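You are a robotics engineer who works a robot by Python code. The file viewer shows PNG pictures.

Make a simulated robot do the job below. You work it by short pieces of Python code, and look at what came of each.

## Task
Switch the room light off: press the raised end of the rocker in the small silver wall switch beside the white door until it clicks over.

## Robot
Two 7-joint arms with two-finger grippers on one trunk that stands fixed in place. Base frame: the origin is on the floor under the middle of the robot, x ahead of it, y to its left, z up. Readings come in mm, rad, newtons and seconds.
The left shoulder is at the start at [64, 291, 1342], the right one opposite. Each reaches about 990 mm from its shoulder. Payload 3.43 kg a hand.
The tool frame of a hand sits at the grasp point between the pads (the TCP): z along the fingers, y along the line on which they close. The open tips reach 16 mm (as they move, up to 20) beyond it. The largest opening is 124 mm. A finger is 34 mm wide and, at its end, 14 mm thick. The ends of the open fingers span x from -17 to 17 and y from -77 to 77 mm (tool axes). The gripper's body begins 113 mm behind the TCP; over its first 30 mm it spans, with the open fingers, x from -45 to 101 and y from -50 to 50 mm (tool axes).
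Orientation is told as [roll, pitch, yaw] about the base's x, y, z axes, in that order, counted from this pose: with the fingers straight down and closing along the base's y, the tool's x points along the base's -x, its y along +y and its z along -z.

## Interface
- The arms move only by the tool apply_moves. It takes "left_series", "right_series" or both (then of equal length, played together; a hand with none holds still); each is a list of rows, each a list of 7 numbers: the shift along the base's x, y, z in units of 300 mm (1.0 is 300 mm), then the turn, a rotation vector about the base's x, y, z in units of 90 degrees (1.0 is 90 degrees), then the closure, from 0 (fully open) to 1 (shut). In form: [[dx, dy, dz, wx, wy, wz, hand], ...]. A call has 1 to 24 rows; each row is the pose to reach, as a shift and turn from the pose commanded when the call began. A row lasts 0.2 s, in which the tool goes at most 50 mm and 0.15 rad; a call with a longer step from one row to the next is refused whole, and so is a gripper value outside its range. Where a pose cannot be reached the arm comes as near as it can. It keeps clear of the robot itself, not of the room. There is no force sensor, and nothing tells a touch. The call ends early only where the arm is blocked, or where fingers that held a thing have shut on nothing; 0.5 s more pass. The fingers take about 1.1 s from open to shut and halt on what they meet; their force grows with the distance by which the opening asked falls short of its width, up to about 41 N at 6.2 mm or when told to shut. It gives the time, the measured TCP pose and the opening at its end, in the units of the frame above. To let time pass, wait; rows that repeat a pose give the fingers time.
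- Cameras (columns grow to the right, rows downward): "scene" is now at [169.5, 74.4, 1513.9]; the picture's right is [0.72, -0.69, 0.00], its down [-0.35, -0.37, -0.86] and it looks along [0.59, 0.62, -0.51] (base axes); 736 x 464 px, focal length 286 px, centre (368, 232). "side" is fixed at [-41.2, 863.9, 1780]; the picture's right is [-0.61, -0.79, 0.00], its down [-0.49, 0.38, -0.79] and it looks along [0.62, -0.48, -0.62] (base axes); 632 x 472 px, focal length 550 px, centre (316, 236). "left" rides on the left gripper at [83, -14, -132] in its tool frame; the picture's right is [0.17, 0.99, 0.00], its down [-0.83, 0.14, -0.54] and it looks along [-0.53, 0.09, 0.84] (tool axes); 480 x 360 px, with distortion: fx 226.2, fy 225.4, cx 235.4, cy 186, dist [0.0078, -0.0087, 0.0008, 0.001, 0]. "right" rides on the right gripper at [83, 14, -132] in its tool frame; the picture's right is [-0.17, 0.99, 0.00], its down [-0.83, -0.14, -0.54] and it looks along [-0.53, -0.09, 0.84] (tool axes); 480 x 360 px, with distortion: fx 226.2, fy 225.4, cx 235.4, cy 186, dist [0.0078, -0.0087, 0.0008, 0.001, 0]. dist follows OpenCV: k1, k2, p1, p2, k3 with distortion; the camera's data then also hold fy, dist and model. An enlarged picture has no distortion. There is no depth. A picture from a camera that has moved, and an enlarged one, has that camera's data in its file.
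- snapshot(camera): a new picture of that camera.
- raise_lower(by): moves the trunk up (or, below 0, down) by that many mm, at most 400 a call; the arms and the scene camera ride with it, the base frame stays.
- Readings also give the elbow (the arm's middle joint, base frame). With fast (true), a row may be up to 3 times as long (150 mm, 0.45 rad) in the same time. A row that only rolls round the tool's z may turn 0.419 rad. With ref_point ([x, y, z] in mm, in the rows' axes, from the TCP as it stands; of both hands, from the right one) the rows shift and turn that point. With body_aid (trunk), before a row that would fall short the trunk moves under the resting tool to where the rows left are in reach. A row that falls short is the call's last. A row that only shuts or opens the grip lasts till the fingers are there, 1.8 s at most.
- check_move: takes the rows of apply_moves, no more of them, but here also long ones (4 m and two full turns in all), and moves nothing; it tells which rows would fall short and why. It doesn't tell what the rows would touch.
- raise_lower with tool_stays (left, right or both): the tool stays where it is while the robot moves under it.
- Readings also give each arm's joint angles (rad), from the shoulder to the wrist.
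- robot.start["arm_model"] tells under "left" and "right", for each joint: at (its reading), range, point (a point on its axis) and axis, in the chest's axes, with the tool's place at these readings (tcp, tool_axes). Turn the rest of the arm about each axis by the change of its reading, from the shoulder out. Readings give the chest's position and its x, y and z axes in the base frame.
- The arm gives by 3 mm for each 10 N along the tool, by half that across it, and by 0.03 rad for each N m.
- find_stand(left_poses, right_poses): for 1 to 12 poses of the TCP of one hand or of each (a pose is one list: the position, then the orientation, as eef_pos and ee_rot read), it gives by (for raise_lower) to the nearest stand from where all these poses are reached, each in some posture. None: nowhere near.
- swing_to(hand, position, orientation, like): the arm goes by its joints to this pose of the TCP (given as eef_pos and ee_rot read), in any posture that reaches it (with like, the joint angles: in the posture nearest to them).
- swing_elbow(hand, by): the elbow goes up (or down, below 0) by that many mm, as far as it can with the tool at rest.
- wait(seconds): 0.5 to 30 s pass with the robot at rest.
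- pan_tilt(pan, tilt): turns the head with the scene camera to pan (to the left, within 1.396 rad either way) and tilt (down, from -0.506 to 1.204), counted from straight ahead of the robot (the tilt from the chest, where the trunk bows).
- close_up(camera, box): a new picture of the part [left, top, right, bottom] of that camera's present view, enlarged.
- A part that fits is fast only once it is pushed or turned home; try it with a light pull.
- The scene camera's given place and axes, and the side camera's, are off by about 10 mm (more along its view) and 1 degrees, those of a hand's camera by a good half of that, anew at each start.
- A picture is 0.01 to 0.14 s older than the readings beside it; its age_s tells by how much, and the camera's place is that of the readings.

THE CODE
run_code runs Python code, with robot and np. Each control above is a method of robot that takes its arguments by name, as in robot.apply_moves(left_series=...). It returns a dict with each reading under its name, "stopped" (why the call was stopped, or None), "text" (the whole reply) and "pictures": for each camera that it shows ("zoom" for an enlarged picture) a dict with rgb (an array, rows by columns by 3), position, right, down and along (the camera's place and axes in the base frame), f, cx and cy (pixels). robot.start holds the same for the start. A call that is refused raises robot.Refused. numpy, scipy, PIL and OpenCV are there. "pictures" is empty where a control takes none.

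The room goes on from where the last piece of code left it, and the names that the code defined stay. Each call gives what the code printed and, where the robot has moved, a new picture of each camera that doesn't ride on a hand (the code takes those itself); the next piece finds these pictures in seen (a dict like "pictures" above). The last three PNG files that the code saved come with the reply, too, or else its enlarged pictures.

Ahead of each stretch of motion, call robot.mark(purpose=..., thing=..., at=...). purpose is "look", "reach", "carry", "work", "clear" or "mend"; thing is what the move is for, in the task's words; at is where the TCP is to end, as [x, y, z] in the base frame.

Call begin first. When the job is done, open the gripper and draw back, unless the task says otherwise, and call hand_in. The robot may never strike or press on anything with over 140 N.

Request:
begin()

```text
The code runs in /workdir/runs/start0.
t: 0.0
left_eef_pos: [289.4, 422.6, 1395.0]
left_ee_rot: [0.0, 0.0, 0.002]
left_width: 124.1
left_joint angles: [0.684, 2.527, 0.342, 2.14, -1.461, 1.122, 2.243]
left_elbow: [3.4, 503.3, 1658.4]
right_eef_pos: [353.6, 3.8, 1335.5]
right_ee_rot: [0.001, -0.001, 0.001]
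right_width: 123.9
right_joint angles: [2.958, 0.08, -1.672, 1.843, -1.208, 0.927, -2.82]
right_elbow: [284.8, -289.8, 1662.4]
trunk travel left (down, up): [-495.0, 96.0]
chest position: [45.9, 0.2, 1350.8]
chest axes: [[0.9183, 0.0, -0.3958], [0.0, 1.0, 0.0], [0.3958, 0.0, 0.9183]]
head pan, tilt: [0.808, 0.536]
at 0 s; pictures: scene, side
```

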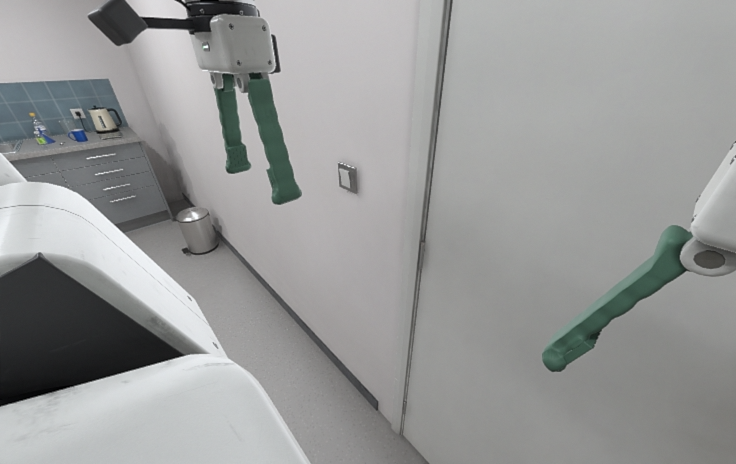

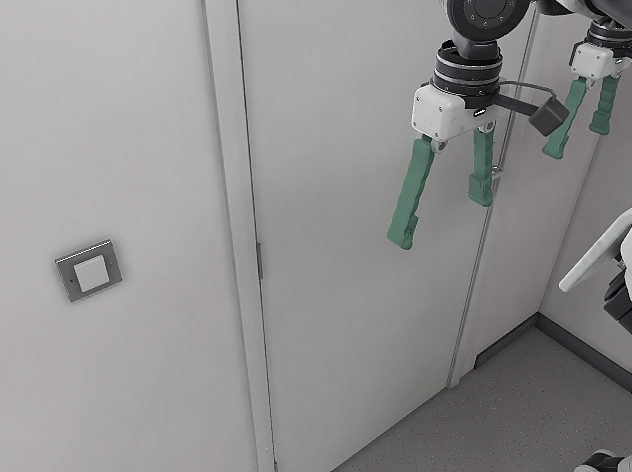

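```python
from PIL import Image
print(robot.start.keys())
print(robot.start['arm_model'])
a=robot.close_up(camera='scene',box=[318,148,378,208])
b=robot.close_up(camera='side',box=[40,222,140,318])
for n,r in (('a',a),('b',b)):
    p=r['pictures']['zoom']
    print({k:v for k,v in p.items() if k!='rgb'},p['rgb'].shape)
    Image.fromarray(p['rgb']).save(n+'.png')
for c in ('scene','side'):
    print({k:v for k,v in robot.start['pictures'][c].items() if k!='rgb'})
```

```text
dict_keys(['stopped', 'text', 't', 'left_eef_pos', 'left_ee_rot', 'left_width', 'left_joint angles', 'left_elbow', 'right_eef_pos', 'right_ee_rot', 'right_width', 'right_joint angles', 'right_elbow', 'trunk travel left (down, up)', 'chest position', 'chest axes', 'head pan, tilt', 'pictures', 'arm_model'])
{'left': {'at': [0.68504, 2.52671, 0.34208, 2.1389, -1.45997, 1.12312, 2.24292], 'range': [[-1.15192, 2.96706], [-0.40143, 2.56563], [-2.56563, 2.56563], [0.03491, 2.51327], [-1.46608, 1.46608], [-2.00713, 2.00713], [-3.00197, 3.00197]], 'point': [[20.0, 216.1, 0.0], [20.0, 291.0, 0.0], [-39.7, 357.6, 73.0], [-159.4, 504.1, 267.4], [54.3, 366.2, 376.7], [109.4, 422.8, 362.6], [131.2, 422.8, 312.1]], 'axis': [[0.0, -1.0, 0.0], [0.7744, 0.0, 0.6327], [0.5168, -0.5768, -0.6326], [0.6035, 0.7696, -0.2086], [0.109, -0.3388, -0.9345], [-0.7183, 0.6231, -0.3096], [-0.3957, 0.0002, 0.9184]], 'slides': [False, False, False, False, False, False, False], 'tcp': [206.4, 422.7, 137.6], 'tool_axes': [[-0.9184, 0.0006, -0.3957], [0.0006, 1.0, 0.0], [0.3957, -0.0002, -0.9184]]}, 'right': {'at': [2.95886, 0.08081, -1.67255, 1.84359, -1.20812, 0.92712, -2.82115], 'range': [[-1.15192, 2.96706], [-0.40143, 2.56563], [-2.56563, 2.56563], [0.03491, 2.51327], [-1.46608, 1.46608], [-2.00713, 2.00713], [-3.00197, 3.00197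]], 'point': [[20.0, -216.0, 0.0], [20.0, -291.0, 0.0], [40.9, -300.3, 113.1], [93.4, -290.2, 379.1], [116.8, -15.6, 353.3], [191.9, 4.6, 333.3], [213.7, 4.6, 282.8]], 'axis': [[0.0, -1.0, 0.0], [0.9834, 0.0, -0.1817], [0.1811, -0.0807, 0.9802], [-0.9768, 0.1013, 0.1888], [0.2052, 0.1895, 0.9602], [-0.289, 0.9491, -0.1255], [0.397, -0.0005, -0.9178]], 'slides': [False, False, False, False, False, False, False], 'tcp': [289.2, 4.5, 108.4], 'tool_axes': [[-0.9178, -0.0001, -0.397], [0.0001, 1.0, -0.0005], [0.397, -0.0005, -0.9178]]}}
{'position': array([ 169.5,   74.4, 1513.9]), 'right': array([ 0.7224, -0.6915,  0.    ]), 'down': array([-0.3532, -0.369 , -0.8597]), 'along': array([ 0.5945,  0.621 , -0.5108]), 'f': 2207.9, 'cx': 522.7, 'cy': 649.6, 'age_s': 0.054} (464, 736, 3)
{'position': array([ -41.2,  863.9, 1780. ]), 'right': array([-0.6128, -0.7903,  0.    ]), 'down': array([-0.4866,  0.3773, -0.788 ]), 'along': array([ 0.6227, -0.4829, -0.6157]), 'f': 2704.6, 'cx': 1427.2, 'cy': 68.8, 'age_s': 0.104} (472, 632, 3)
{'position': array([ 169.5,   74.4, 1513.9]), 'right': array([ 0.7224, -0.6915,  0.    ]), 'down': array([-0.3532, -0.369 , -0.8597]), 'along': array([ 0.5945,  0.621 , -0.5108]), 'f': 285.5, 'cx': 368.0, 'cy': 232.0, 'age_s': 0.054}
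{'position': array([ -41.2,  863.9, 1780. ]), 'right': array([-0.6128, -0.7903,  0.    ]), 'down': array([-0.4866,  0.3773, -0.788 ]), 'along': array([ 0.6227, -0.4829, -0.6157]), 'f': 550.1, 'cx': 316.0, 'cy': 236.0, 'age_s': 0.104}
at 0 s; pictures: a.png, b.png
```

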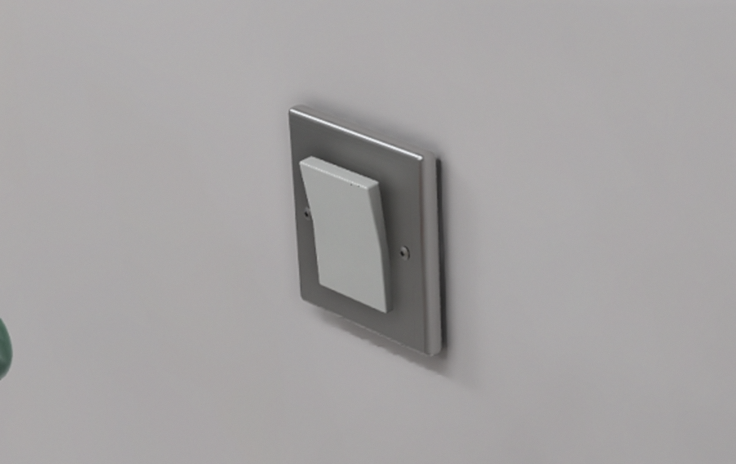

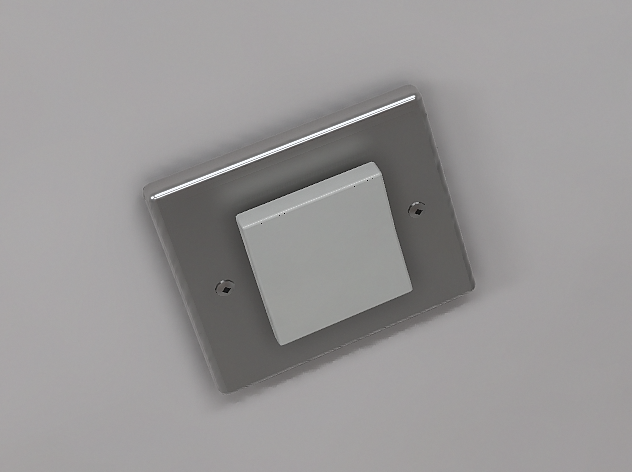

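```python
A=a['pictures']['zoom'];B=b['pictures']['zoom']
def ray(p,u,v):
    d=p['along']+p['right']*(u-p['cx'])/p['f']+p['down']*(v-p['cy'])/p.get('fy',p['f'])
    return np.array(p['position'],float),d/np.linalg.norm(d)
def tri(*rs):
    M=np.zeros((3,3));q=np.zeros(3)
    for o,d in rs:
        P=np.eye(3)-np.outer(d,d);M+=P;q+=P@o
    x=np.linalg.solve(M,q)
    return x,[np.linalg.norm(np.cross(x-o,d)) for o,d in rs]
pts={'screwL':((306,214),(225,288)),'screwR':((404,253),(417,211)),
'rTL':((300,164),(241,229)),'rTR':((368,189),(381,174)),'rBL':((320,284),(281,345)),'rBR':((386,312),(412,290)),
'pTL':((290,111),(148,199)),'pTR':((423,159),(418,96)),'pBL':((302,298),(222,394)),'pBR':((428,356),(475,288))}
for k,(p,q) in pts.items():
    x,e=tri(ray(A,*p),ray(B,*q));print(k,x.round(1),np.round(e,1))
Image.fromarray(A['rgb']).crop((270,90,470,370)).resize((800,1120),Image.LANCZOS).save('a2.png')
for c in('left','right'):
    s=robot.snapshot(camera=c);Image.fromarray(s['pictures'][c]['rgb']).save(c+'.png')
```

```text
screwL [ 709.4  774.9 1194.2] [8.1 8.1]
screwR [ 708.1  711.6 1194.4] [8.3 8.3]
rTL [ 700.7  765.5 1220.1] [7.8 7.8]
rTR [ 698.7  720.7 1221.1] [7.9 7.9]
rBL [ 706.8  765.3 1166.1] [8.9 8.9]
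rBR [ 705.3  721.2 1166.9] [8.9 8.9]
pTL [ 713.2  786.1 1234.8] [7.6 7.6]
pTR [ 710.2  700.3 1235.7] [7.5 7.5]
pBL [ 713.1  786.6 1151.9] [9.1 9.1]
pBR [ 709.4  700.6 1153. ] [8.7 8.7]
at 0 s; pictures: a2.png, left.png, right.png
```

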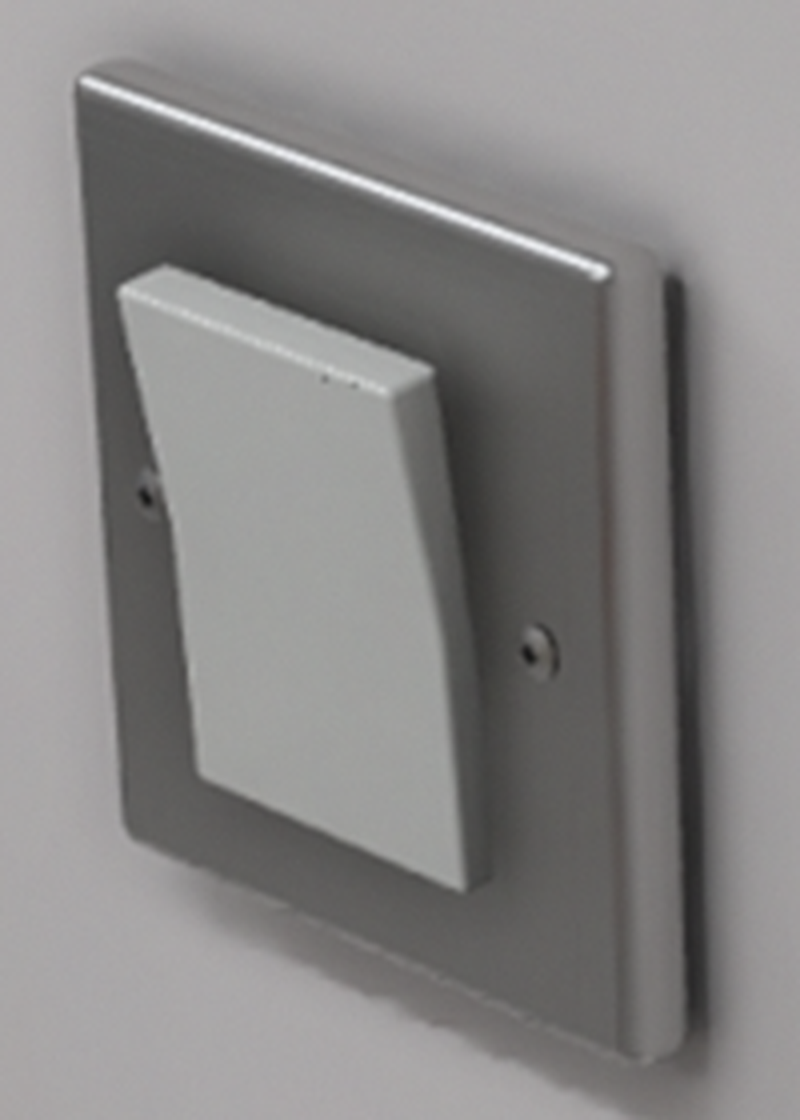

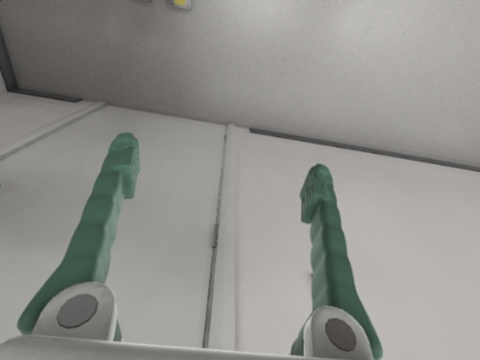

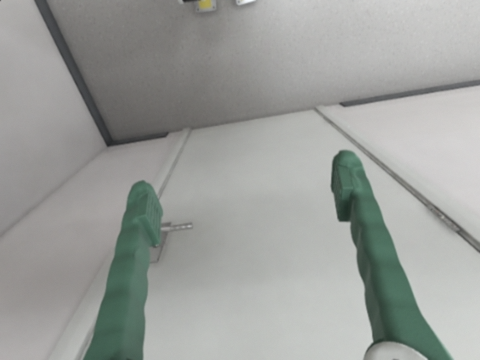

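```python
from scipy.spatial.transform import Rotation as Rot
S=robot.start['pictures']['scene'];D=robot.start['pictures']['side']
def onz(r,z=0):
    o,d=r;return o+d*(z-o[2])/d[2]
for uv in [(378,411),(300,328),(222,243)]: print(onz(ray(S,*uv)).round())
for uv in [(475,370),(535,326),(335,469),(445,388)]: print(onz(ray(D,*uv)).round())
p0=np.array(robot.start['left_eef_pos'])
def rows_to(dp,rv,g0,g1,n):
    out=[]
    for i in range(1,n+1):
        t=i/n; s=0.5*t+0.5*(3*t*t-2*t**3)
        out.append([*(np.array(dp)*s/300),*(np.array(rv)*s/90),g0+(g1-g0)*min(1,t*1.6)])
    return [[float(x) for x in r] for r in out]
for pitch in (-90,-80,-70):
    rows=rows_to(np.array([590,743,1215])-p0,[0,pitch,0],0,1,15)
    print(pitch,robot.check_move(left_series=rows)['text'])
```

```text
[744. 601.   0.]
[ 744. 1327.   -0.]
[ 758. 2747.    0.]
[ 680. -501.    0.]
[ 674. -895.    0.]
[700. 207.   0.]
[ 695. -341.    0.]
-90 every row is in reach
-80 every row is in reach
-70 every row is in reach
at 0 s; pictures: scene, side
```

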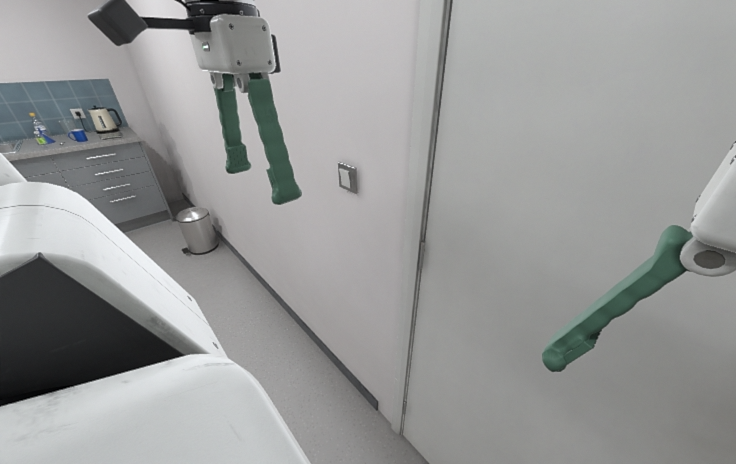

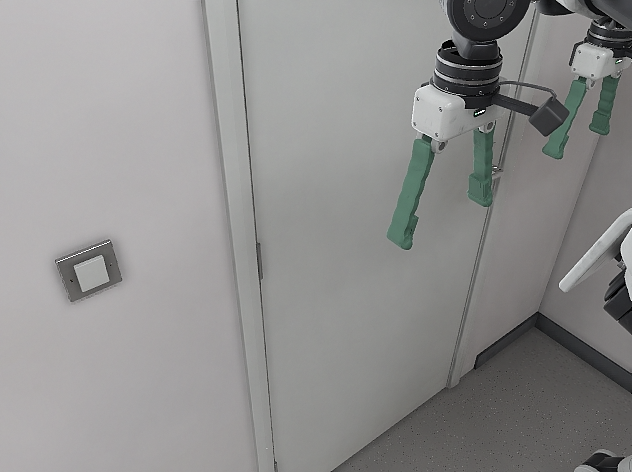

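```python
c=robot.close_up(camera='side',box=[370,150,520,262])
d=robot.close_up(camera='scene',box=[200,125,330,215])
C=c['pictures']['zoom'];E=d['pictures']['zoom']
def proj(p,X):
    v=np.array(X,float)-p['position'];z=v@p['along']
    return np.array([p['cx']+p['f']*(v@p['right'])/z,p['cy']+p.get('fy',p['f'])*(v@p['down'])/z])
from PIL import ImageDraw
for n,p in (('c',C),('d',E)):
    im=Image.fromarray(p['rgb']).convert('RGB');dr=ImageDraw.Draw(im)
    for sy in(-1,1):
        for X in ([0,62*sy,0],[0,62*sy,-16],[17,62*sy,0],[-17,62*sy,0],[0,77*sy,0]):
            u,v=proj(p,p0+np.array(X));dr.ellipse([u-2,v-2,u+2,v+2],fill='red')
    im.save(n+'.png')
```

```text
at 0 s; pictures: c.png, d.png
```

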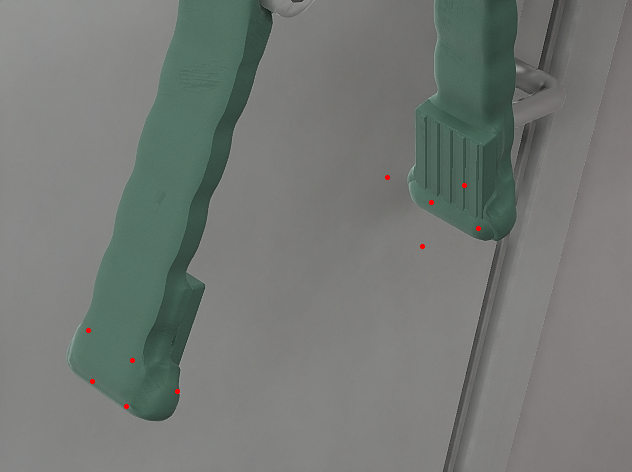

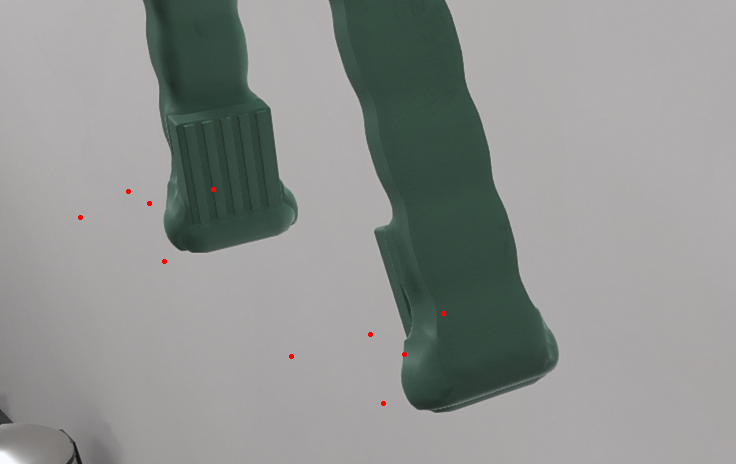

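```python
goal=np.array([600,743,1214.])
robot.mark(purpose='reach',thing='raised end of the rocker in the wall switch',at=goal.tolist())
r=robot.apply_moves(left_series=rows_to(goal-p0,[0,-90,0],0,1,14))
print(r['text'])
s=robot.snapshot(camera='left');L=s['pictures']['left'];Image.fromarray(L['rgb']).save('left.png')
print({k:v for k,v in L.items() if k!='rgb'})
a1=robot.close_up(camera='scene',box=[280,135,390,205]);A1=a1['pictures']['zoom'];Image.fromarray(A1['rgb']).save('a1.png')
b1=robot.close_up(camera='side',box=[20,222,200,357]);B1=b1['pictures']['zoom'];Image.fromarray(B1['rgb']).save('b1.png')
```

```text
t: 3.5
left_eef_pos: [599.4, 743.0, 1214.4]
left_ee_rot: [2.709, -1.568, -2.712]
left_width: 0.1
left_joint angles: [1.532, 1.714, -1.655, 1.609, 0.534, 0.098, 1.611]
left_elbow: [45.0, 676.2, 1349.9]
right_eef_pos: [353.3, 3.6, 1335.7]
right_ee_rot: [0.001, -0.001, 0.001]
right_width: 123.9
right_joint angles: [2.96, 0.08, -1.672, 1.843, -1.208, 0.927, -2.822]
right_elbow: [284.8, -289.8, 1662.4]
left joints allow a turn about the tool's z of: [4.712, -1.396]
trunk travel left (down, up): [-495.0, 96.0]
chest position: [45.5, -0.0, 1350.6]
chest axes: [[0.9183, 0.0, -0.3958], [0.0001, 1.0, 0.0002], [0.3958, -0.0002, 0.9183]]
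head pan, tilt: [0.808, 0.536]
{'position': array([ 467. ,  729.3, 1131.1]), 'right': array([ 0.001 ,  0.9865, -0.1638]), 'down': array([-0.5428,  0.1381,  0.8285]), 'along': array([0.8399, 0.0881, 0.5355]), 'f': 226.2, 'cx': 235.4, 'cy': 186.0, 'fy': 225.4, 'dist': array([ 0.0078, -0.0087,  0.0008,  0.001 ,  0.    ]), 'model': 'radial', 'age_s': 0.046}
at 4 s; pictures: scene, side, left.png, a1.png, b1.png
```

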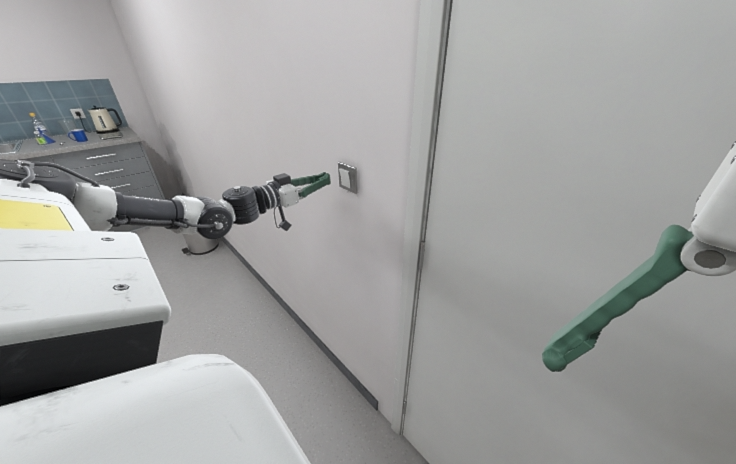

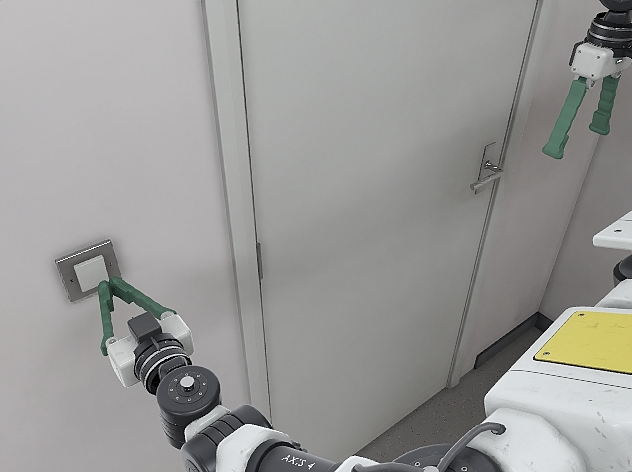

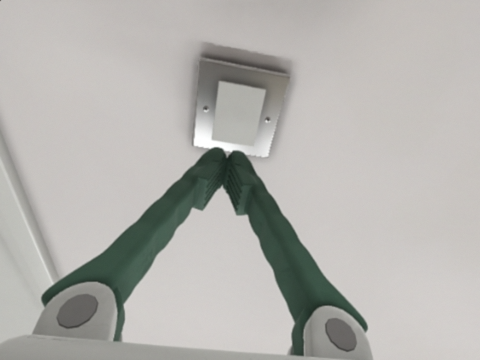

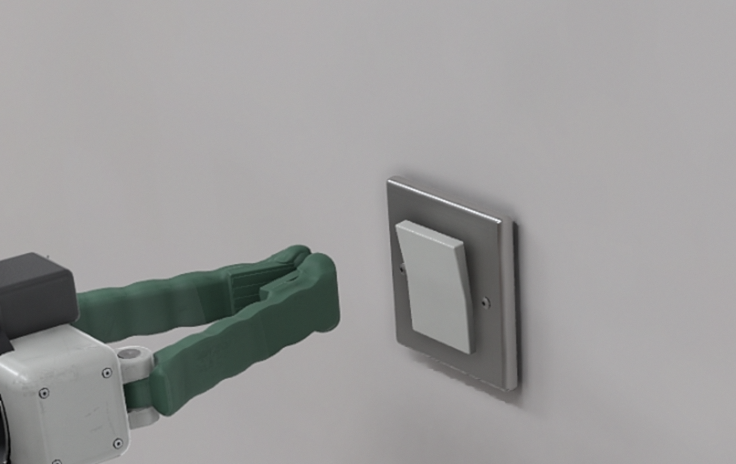

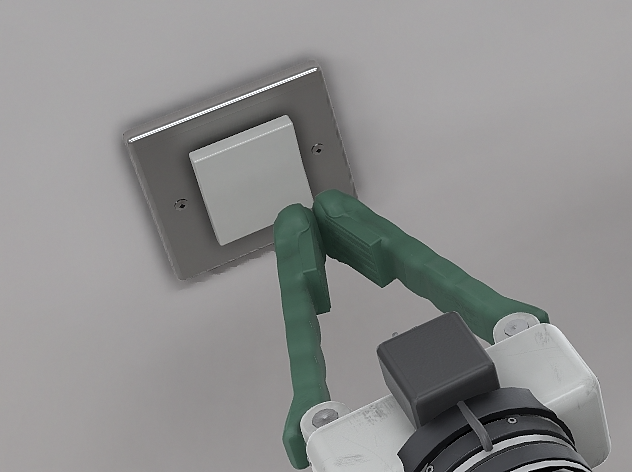

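```python
l2=robot.close_up(camera='left',box=[150,45,330,180]);L2=l2['pictures']['zoom']
a2=robot.close_up(camera='scene',box=[305,158,365,196]);A2=a2['pictures']['zoom']
b2=robot.close_up(camera='side',box=[50,235,150,310]);B2=b2['pictures']['zoom']
for n,p in(('l2',L2),('a2',A2),('b2',B2)):
    im=Image.fromarray(p['rgb']);im.resize((im.width*2,im.height*2),Image.LANCZOS).save(n+'.png')
    print({k:v for k,v in p.items() if k!='rgb'},p['rgb'].shape)
```

```text
{'position': array([ 467. ,  729.3, 1131.1]), 'right': array([ 0.001 ,  0.9865, -0.1638]), 'down': array([-0.5428,  0.1381,  0.8285]), 'along': array([0.8399, 0.0881, 0.5355]), 'f': 598.2, 'cx': 228.2, 'cy': 374.3, 'age_s': 0.046} (358, 480, 3)
{'position': array([ 169.2,   74.2, 1513.8]), 'right': array([ 7.223e-01, -6.915e-01,  1.000e-04]), 'down': array([-0.353 , -0.3689, -0.8599]), 'along': array([ 0.5947,  0.6211, -0.5105]), 'f': 3486.1, 'cx': 770.9, 'cy': 903.6, 'age_s': 0.022} (464, 736, 3)
{'position': array([ -41.2,  863.9, 1780. ]), 'right': array([-0.6128, -0.7903,  0.    ]), 'down': array([-0.4866,  0.3773, -0.788 ]), 'along': array([ 0.6227, -0.4829, -0.6157]), 'f': 3461.9, 'cx': 1675.4, 'cy': 6.3, 'age_s': 0.072} (472, 632, 3)
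at 4 s; pictures: l2.png, a2.png, b2.png
```

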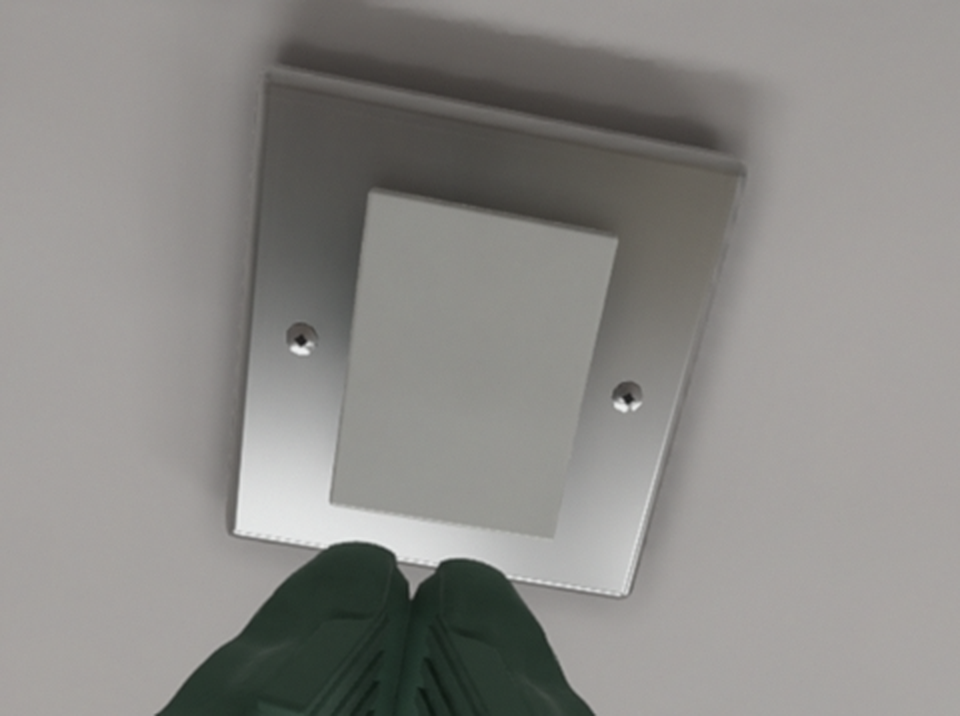

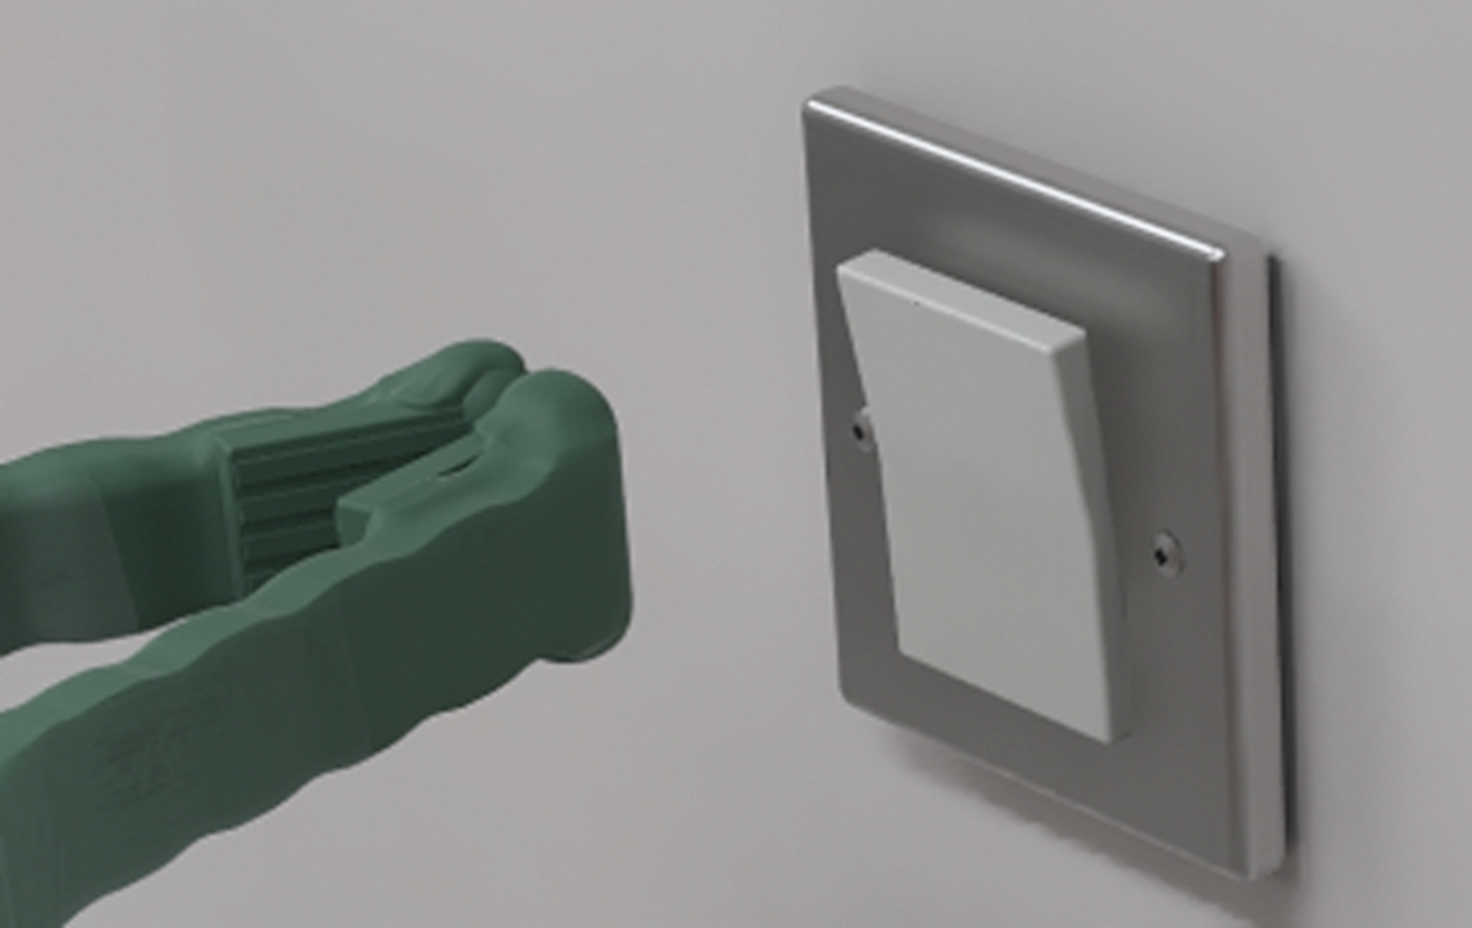

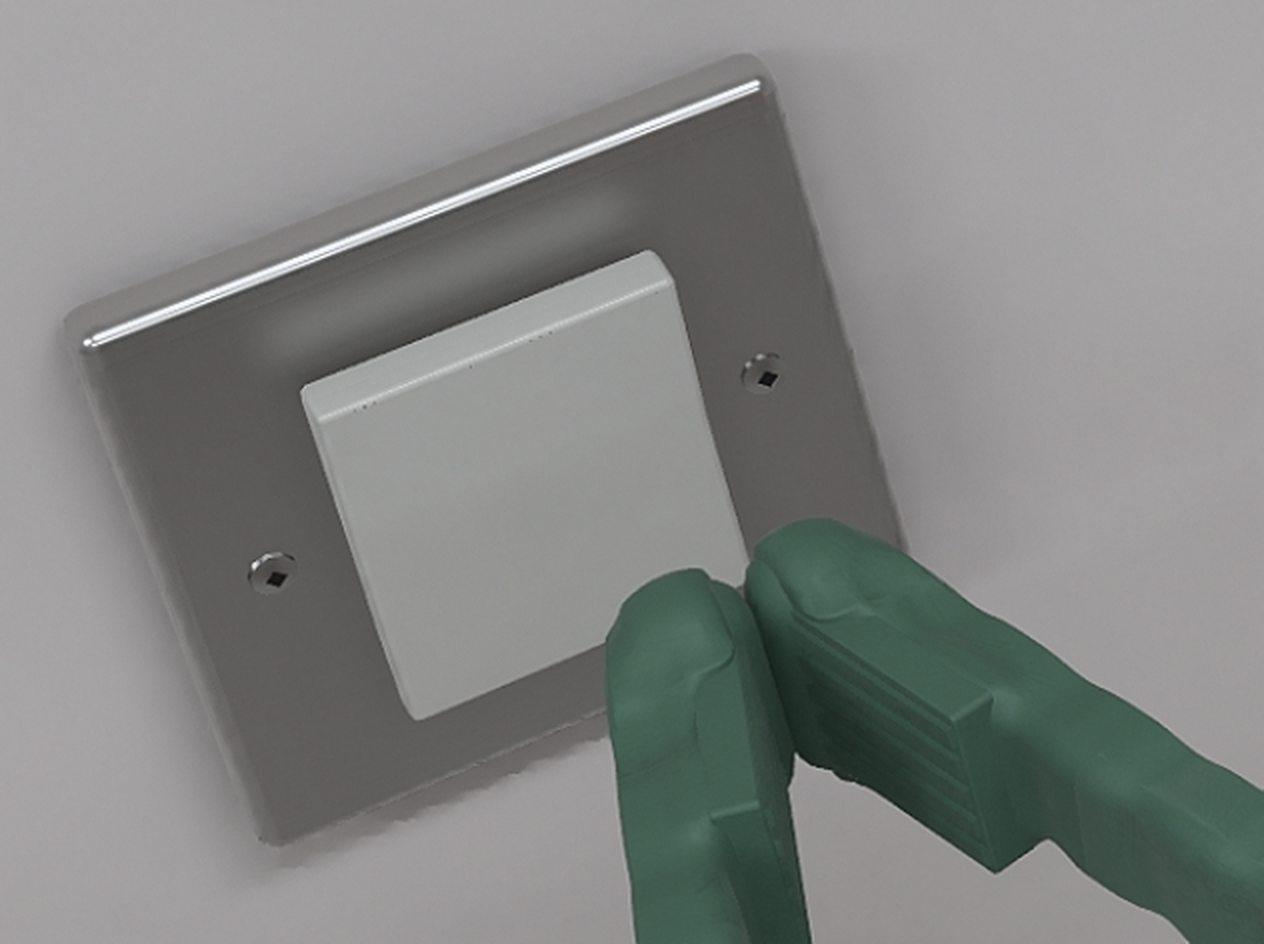

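```python
from scipy.optimize import least_squares
p1=np.array(r['left_eef_pos'])
cams={'A':A2,'B':B2,'L':L2}
obs=[('A','sL',858,431),('A','sR',1162,556),('A','TL',838,270),('A','TR',1054,351),('A','BL',900,651),('A','BR',1109,744),
('B','sL',277,579),('B','sR',768,379),('B','TL',320,423),('B','TR',672,281),('B','BL',417,721),
('L','sL',628,399),('L','sR',301,341),('L','TL',554,538),('L','TR',331,502),('L','BL',618,238),('L','BR',370,191),
('A','padR',338,500),('B','padR',952,722),('A','padL',226,447),('B','padL',758,808),
('A','poR',368,512),('B','poR',992,697),('B','poL',712,818),('B','padRb',996,872),
('A','tRt',555,428),('A','tLt',476,396),('B','tLt',690,626),('B','tRt',810,576),('L','tRb',358,592),('L','tLb',463,609),('A','tRb',574,604)]
def model(x):
    c=x[18:21];hs,hw,zt,zb,dt,db=x[21:27];px,py,pz,ox,oy,tx,ty,tz=x[27:35]
    P={'sL':c+[0,hs,0],'sR':c+[0,-hs,0],'TL':c+[dt,hw,zt],'TR':c+[dt,-hw,zt],'BL':c+[db,hw,zb],'BR':c+[db,-hw,zb],
    'padR':p1+[px,-py,pz],'padL':p1+[px,py,pz],'padRb':p1+[px,-py,-pz],'poR':p1+[ox,-oy,pz],'poL':p1+[ox,oy,pz],
    'tRt':p1+[tx,-ty,tz],'tLt':p1+[tx,ty,tz],'tRb':p1+[tx,-ty,-tz],'tLb':p1+[tx,ty,-tz]}
    return P
def cam(p,e):
    R=Rot.from_rotvec(e[3:]).as_matrix();q=dict(p)
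    q['position']=p['position']+e[:3]
    for k in('right','down','along'):q[k]=R@p[k]
    return q
def res(x):
    P=model(x);cs={k:cam(cams[k],x[6*i:6*i+6]) for i,k in enumerate('ABL')};o=[]
    for c,n,u,v in obs:o+=list((proj(cs[c],P[n])*2-[u,v])/(6 if n[0]=='t' else 4 if n[0]=='p' else 1.5))
    for i,k in enumerate((1,1,.6)):o+=list(x[6*i:6*i+3]/(8*k))+list(x[6*i+3:6*i+6]/(0.012*k))
    o.append((x[32]-11)/2)
    return np.array(o)
x0=np.r_[np.zeros(18),709,743,1194,31,22,27,-27,-9,-3,-20,10,12,-18,15,11,7,10]
f=least_squares(res,x0);np.set_printoptions(suppress=True,precision=2)
print(f.cost,f.x[:18].reshape(3,6),f.x[18:]);print(np.sqrt(np.diag(np.linalg.inv(f.jac.T@f.jac)))[18:])
for k,v in model(f.x).items():print(k,v)
print(f.fun)
```

```text
10.244814101934239 [[-9.73 -0.35  3.5  -0.    0.02  0.01]
 [ 3.46 -0.79 -7.28 -0.    0.    0.01]
 [-2.51  7.57  0.78 -0.01 -0.   -0.  ]] [ 689.39  749.02 1192.9    30.96   21.68   26.49  -27.54   -8.45   -2.42
  -21.82   11.31   11.97  -20.83   16.27   11.83    7.34   11.23]
[2.17 0.4  0.55 0.23 0.16 0.24 0.24 0.26 0.26 1.84 0.24 0.32 1.87 0.31
 1.84 0.32 0.38]
sL [ 689.39  779.98 1192.9 ]
sR [ 689.39  718.05 1192.9 ]
TL [ 680.94  770.7  1219.39]
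TR [ 680.94  727.34 1219.39]
BL [ 686.97  770.7  1165.37]
BR [ 686.97  727.34 1165.37]
padR [ 577.58  731.69 1226.37]
padL [ 577.58  754.31 1226.37]
padRb [ 577.58  731.69 1202.43]
poR [ 578.57  726.73 1226.37]
poL [ 578.57  759.27 1226.37]
tRt [ 611.23  735.66 1225.63]
tLt [ 611.23  750.34 1225.63]
tRb [ 611.23  735.66 1203.17]
tLb [ 611.23  750.34 1203.17]
[-0.03  0.3   0.08 -0.24  0.22 -0.89 -0.12  0.53 -0.31  0.6   0.19 -0.2
  0.31 -0.17  0.05 -0.11 -0.62 -0.17 -0.01  0.88  0.12 -0.39  0.58 -0.23
 -0.07  0.27 -0.25  0.1  -0.16 -0.07 -0.2  -0.19 -0.09  0.24 -0.33  0.06
  0.43 -0.43  0.15  0.85  0.26 -0.63  0.12 -0.71  0.05  0.03  0.08  0.36
  0.29 -0.27 -0.22 -0.38  0.89 -0.19 -0.86  0.83 -0.2   0.43  0.24 -0.1
  0.62 -0.14 -0.79 -0.02 -1.22 -0.04  0.44 -0.28  1.37  1.18  0.43 -0.1
 -0.91 -0.28  0.14  0.57 -0.52  1.58  0.16 -0.82 -0.32 -0.02  0.41]
at 4 s; pictures: none, as the robot has not moved
```

```python
robot.mark(purpose='work',thing='raised end of the rocker in the wall switch',at=[670,749,1214])
way=[(10,1.5),(27,4),(43,5.7),(54,6),(60,6),(63.5,6),(66,6),(68.2,6),(70,6)]
r2=robot.apply_moves(left_series=[[x/300,y/300,0,0,0,0,1] for x,y in way])
print(r2['text'])
a3=robot.close_up(camera='scene',box=[305,158,365,196])
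b3=robot.close_up(camera='side',box=[50,235,150,310])
l3=robot.close_up(camera='left',box=[130,60,330,210])
```

```text
t: 5.5
left_eef_pos: [667.2, 748.8, 1212.7]
left_ee_rot: [2.376, -1.57, -2.377]
left_width: 0.1
left_joint angles: [1.55, 1.553, -1.578, 1.431, 0.44, 0.112, 1.621]
left_elbow: [101.3, 675.3, 1325.6]
right_eef_pos: [352.7, 3.9, 1335.3]
right_ee_rot: [0.001, -0.001, 0.001]
right_width: 123.9
right_joint angles: [2.96, 0.08, -1.672, 1.843, -1.208, 0.929, -2.822]
right_elbow: [283.0, -288.2, 1660.5]
left joints allow a turn about the tool's z of: [4.538, -1.396]
trunk travel left (down, up): [-495.0, 96.0]
chest position: [44.3, 0.2, 1350.9]
chest axes: [[0.9186, 0.0001, -0.3953], [-0.0001, 1.0, 0.0002], [0.3953, -0.0001, 0.9186]]
head pan, tilt: [0.808, 0.536]
at 5 s; pictures: scene, side, 021_zoom.png, 022_zoom.png, 023_zoom.png
```

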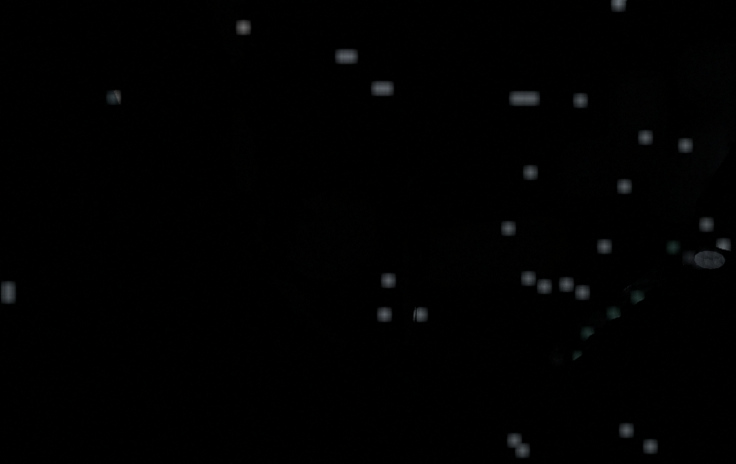

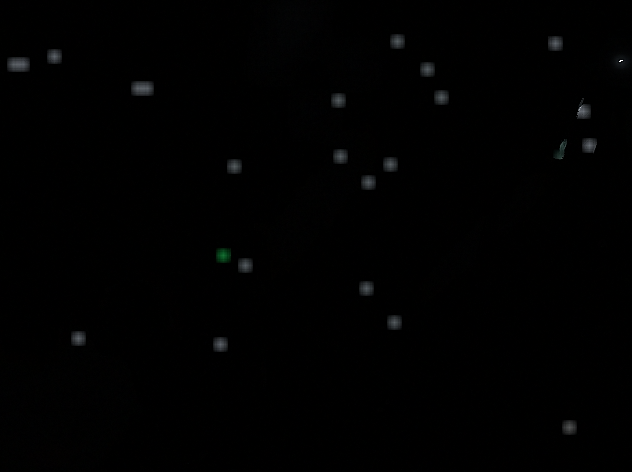

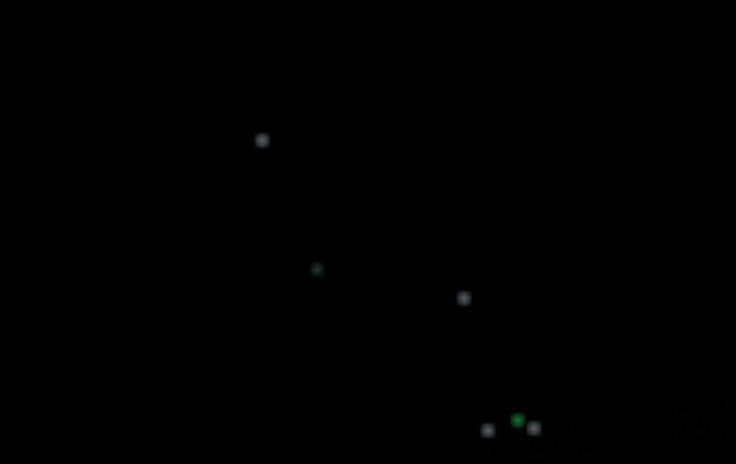

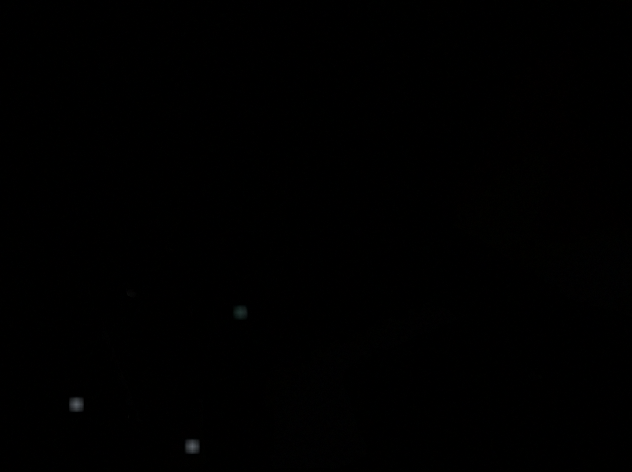

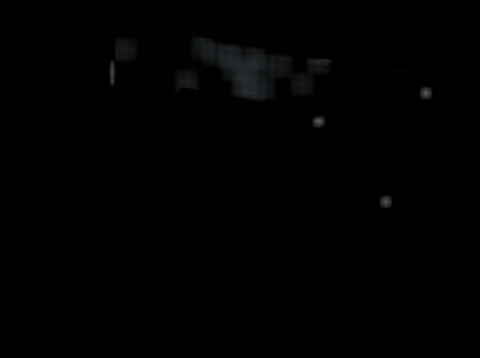

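```python
robot.mark(purpose='clear',thing='wall switch',at=[550,749,1214])
way=[(-7,1),(-25,1),(-50,.75),(-77,.5),(-100,.25),(-114,0),(-120,0)]
r3=robot.apply_moves(left_series=[[x/300,0,0,0,0,0,g] for x,g in way])
print(r3['text'])
for c,box in (('scene',[305,158,365,196]),('side',[50,235,150,310]),('left',[150,20,330,155])):
    p=robot.close_up(camera=c,box=box)['pictures']['zoom']['rgb'];print(c,p.mean())
    import cv2
    g=cv2.GaussianBlur(p.astype(np.float32),(0,0),2)
    Image.fromarray(np.clip(g/max(np.percentile(g,97),1)*220,0,255).astype(np.uint8)).save('e_'+c+'.png')
```

```text
t: 7.3
left_eef_pos: [552.3, 749.6, 1213.9]
left_ee_rot: [0.564, -1.568, -0.56]
left_width: 123.7
left_joint angles: [1.515, 1.817, -1.71, 1.688, 0.6, 0.12, 1.613]
left_elbow: [5.3, 671.2, 1369.4]
right_eef_pos: [354.6, 5.5, 1334.9]
right_ee_rot: [0.001, -0.001, 0.001]
right_width: 123.9
right_joint angles: [2.958, 0.08, -1.672, 1.843, -1.208, 0.927, -2.82]
right_elbow: [284.1, -292.4, 1660.3]
left joints allow a turn about the tool's z of: [4.712, -1.396]
trunk travel left (down, up): [-495.0, 96.0]
chest position: [46.3, -0.9, 1350.4]
chest axes: [[0.9185, 0.0001, -0.3954], [-0.0001, 1.0, 0.0], [0.3954, 0.0, 0.9185]]
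head pan, tilt: [0.808, 0.536]
scene 0.4379421617316342
side 0.4649540960451977
left 0.8647967101179391
at 7 s; pictures: scene, side, e_scene.png, e_side.png, e_left.png
```

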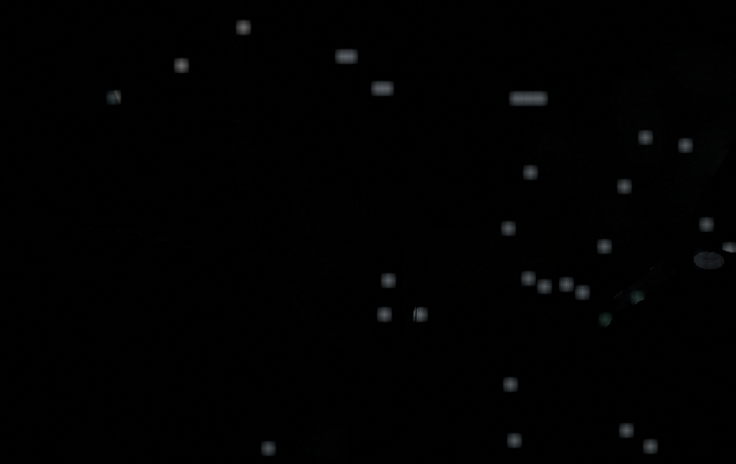

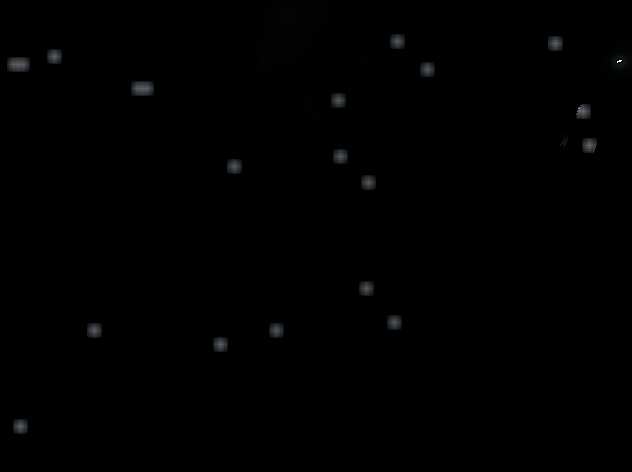

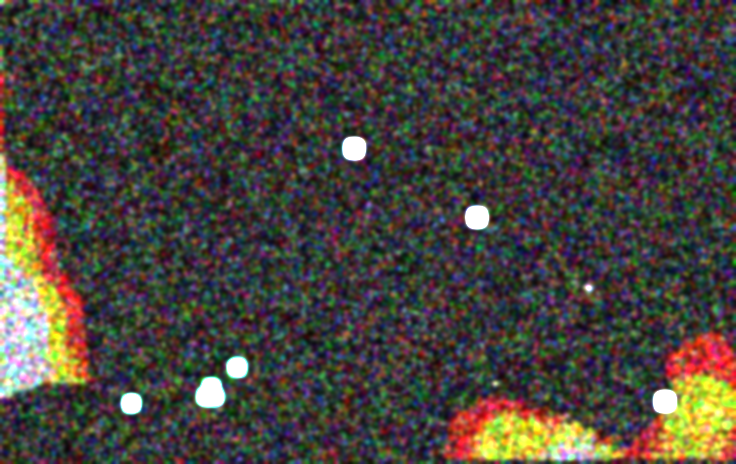

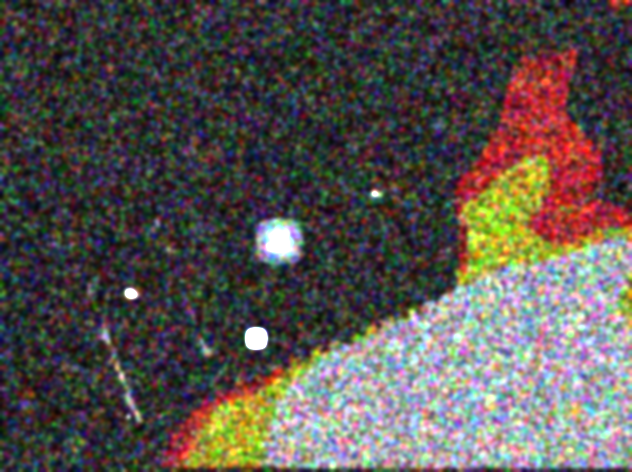

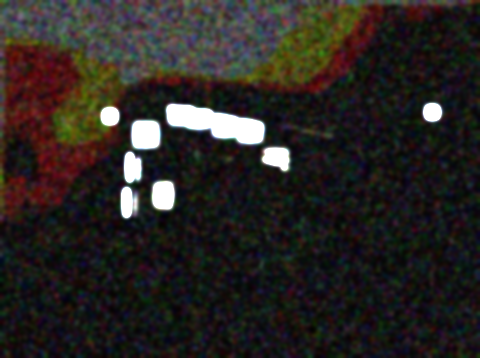

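Request:
hand_in()

```text
Handed in.
```

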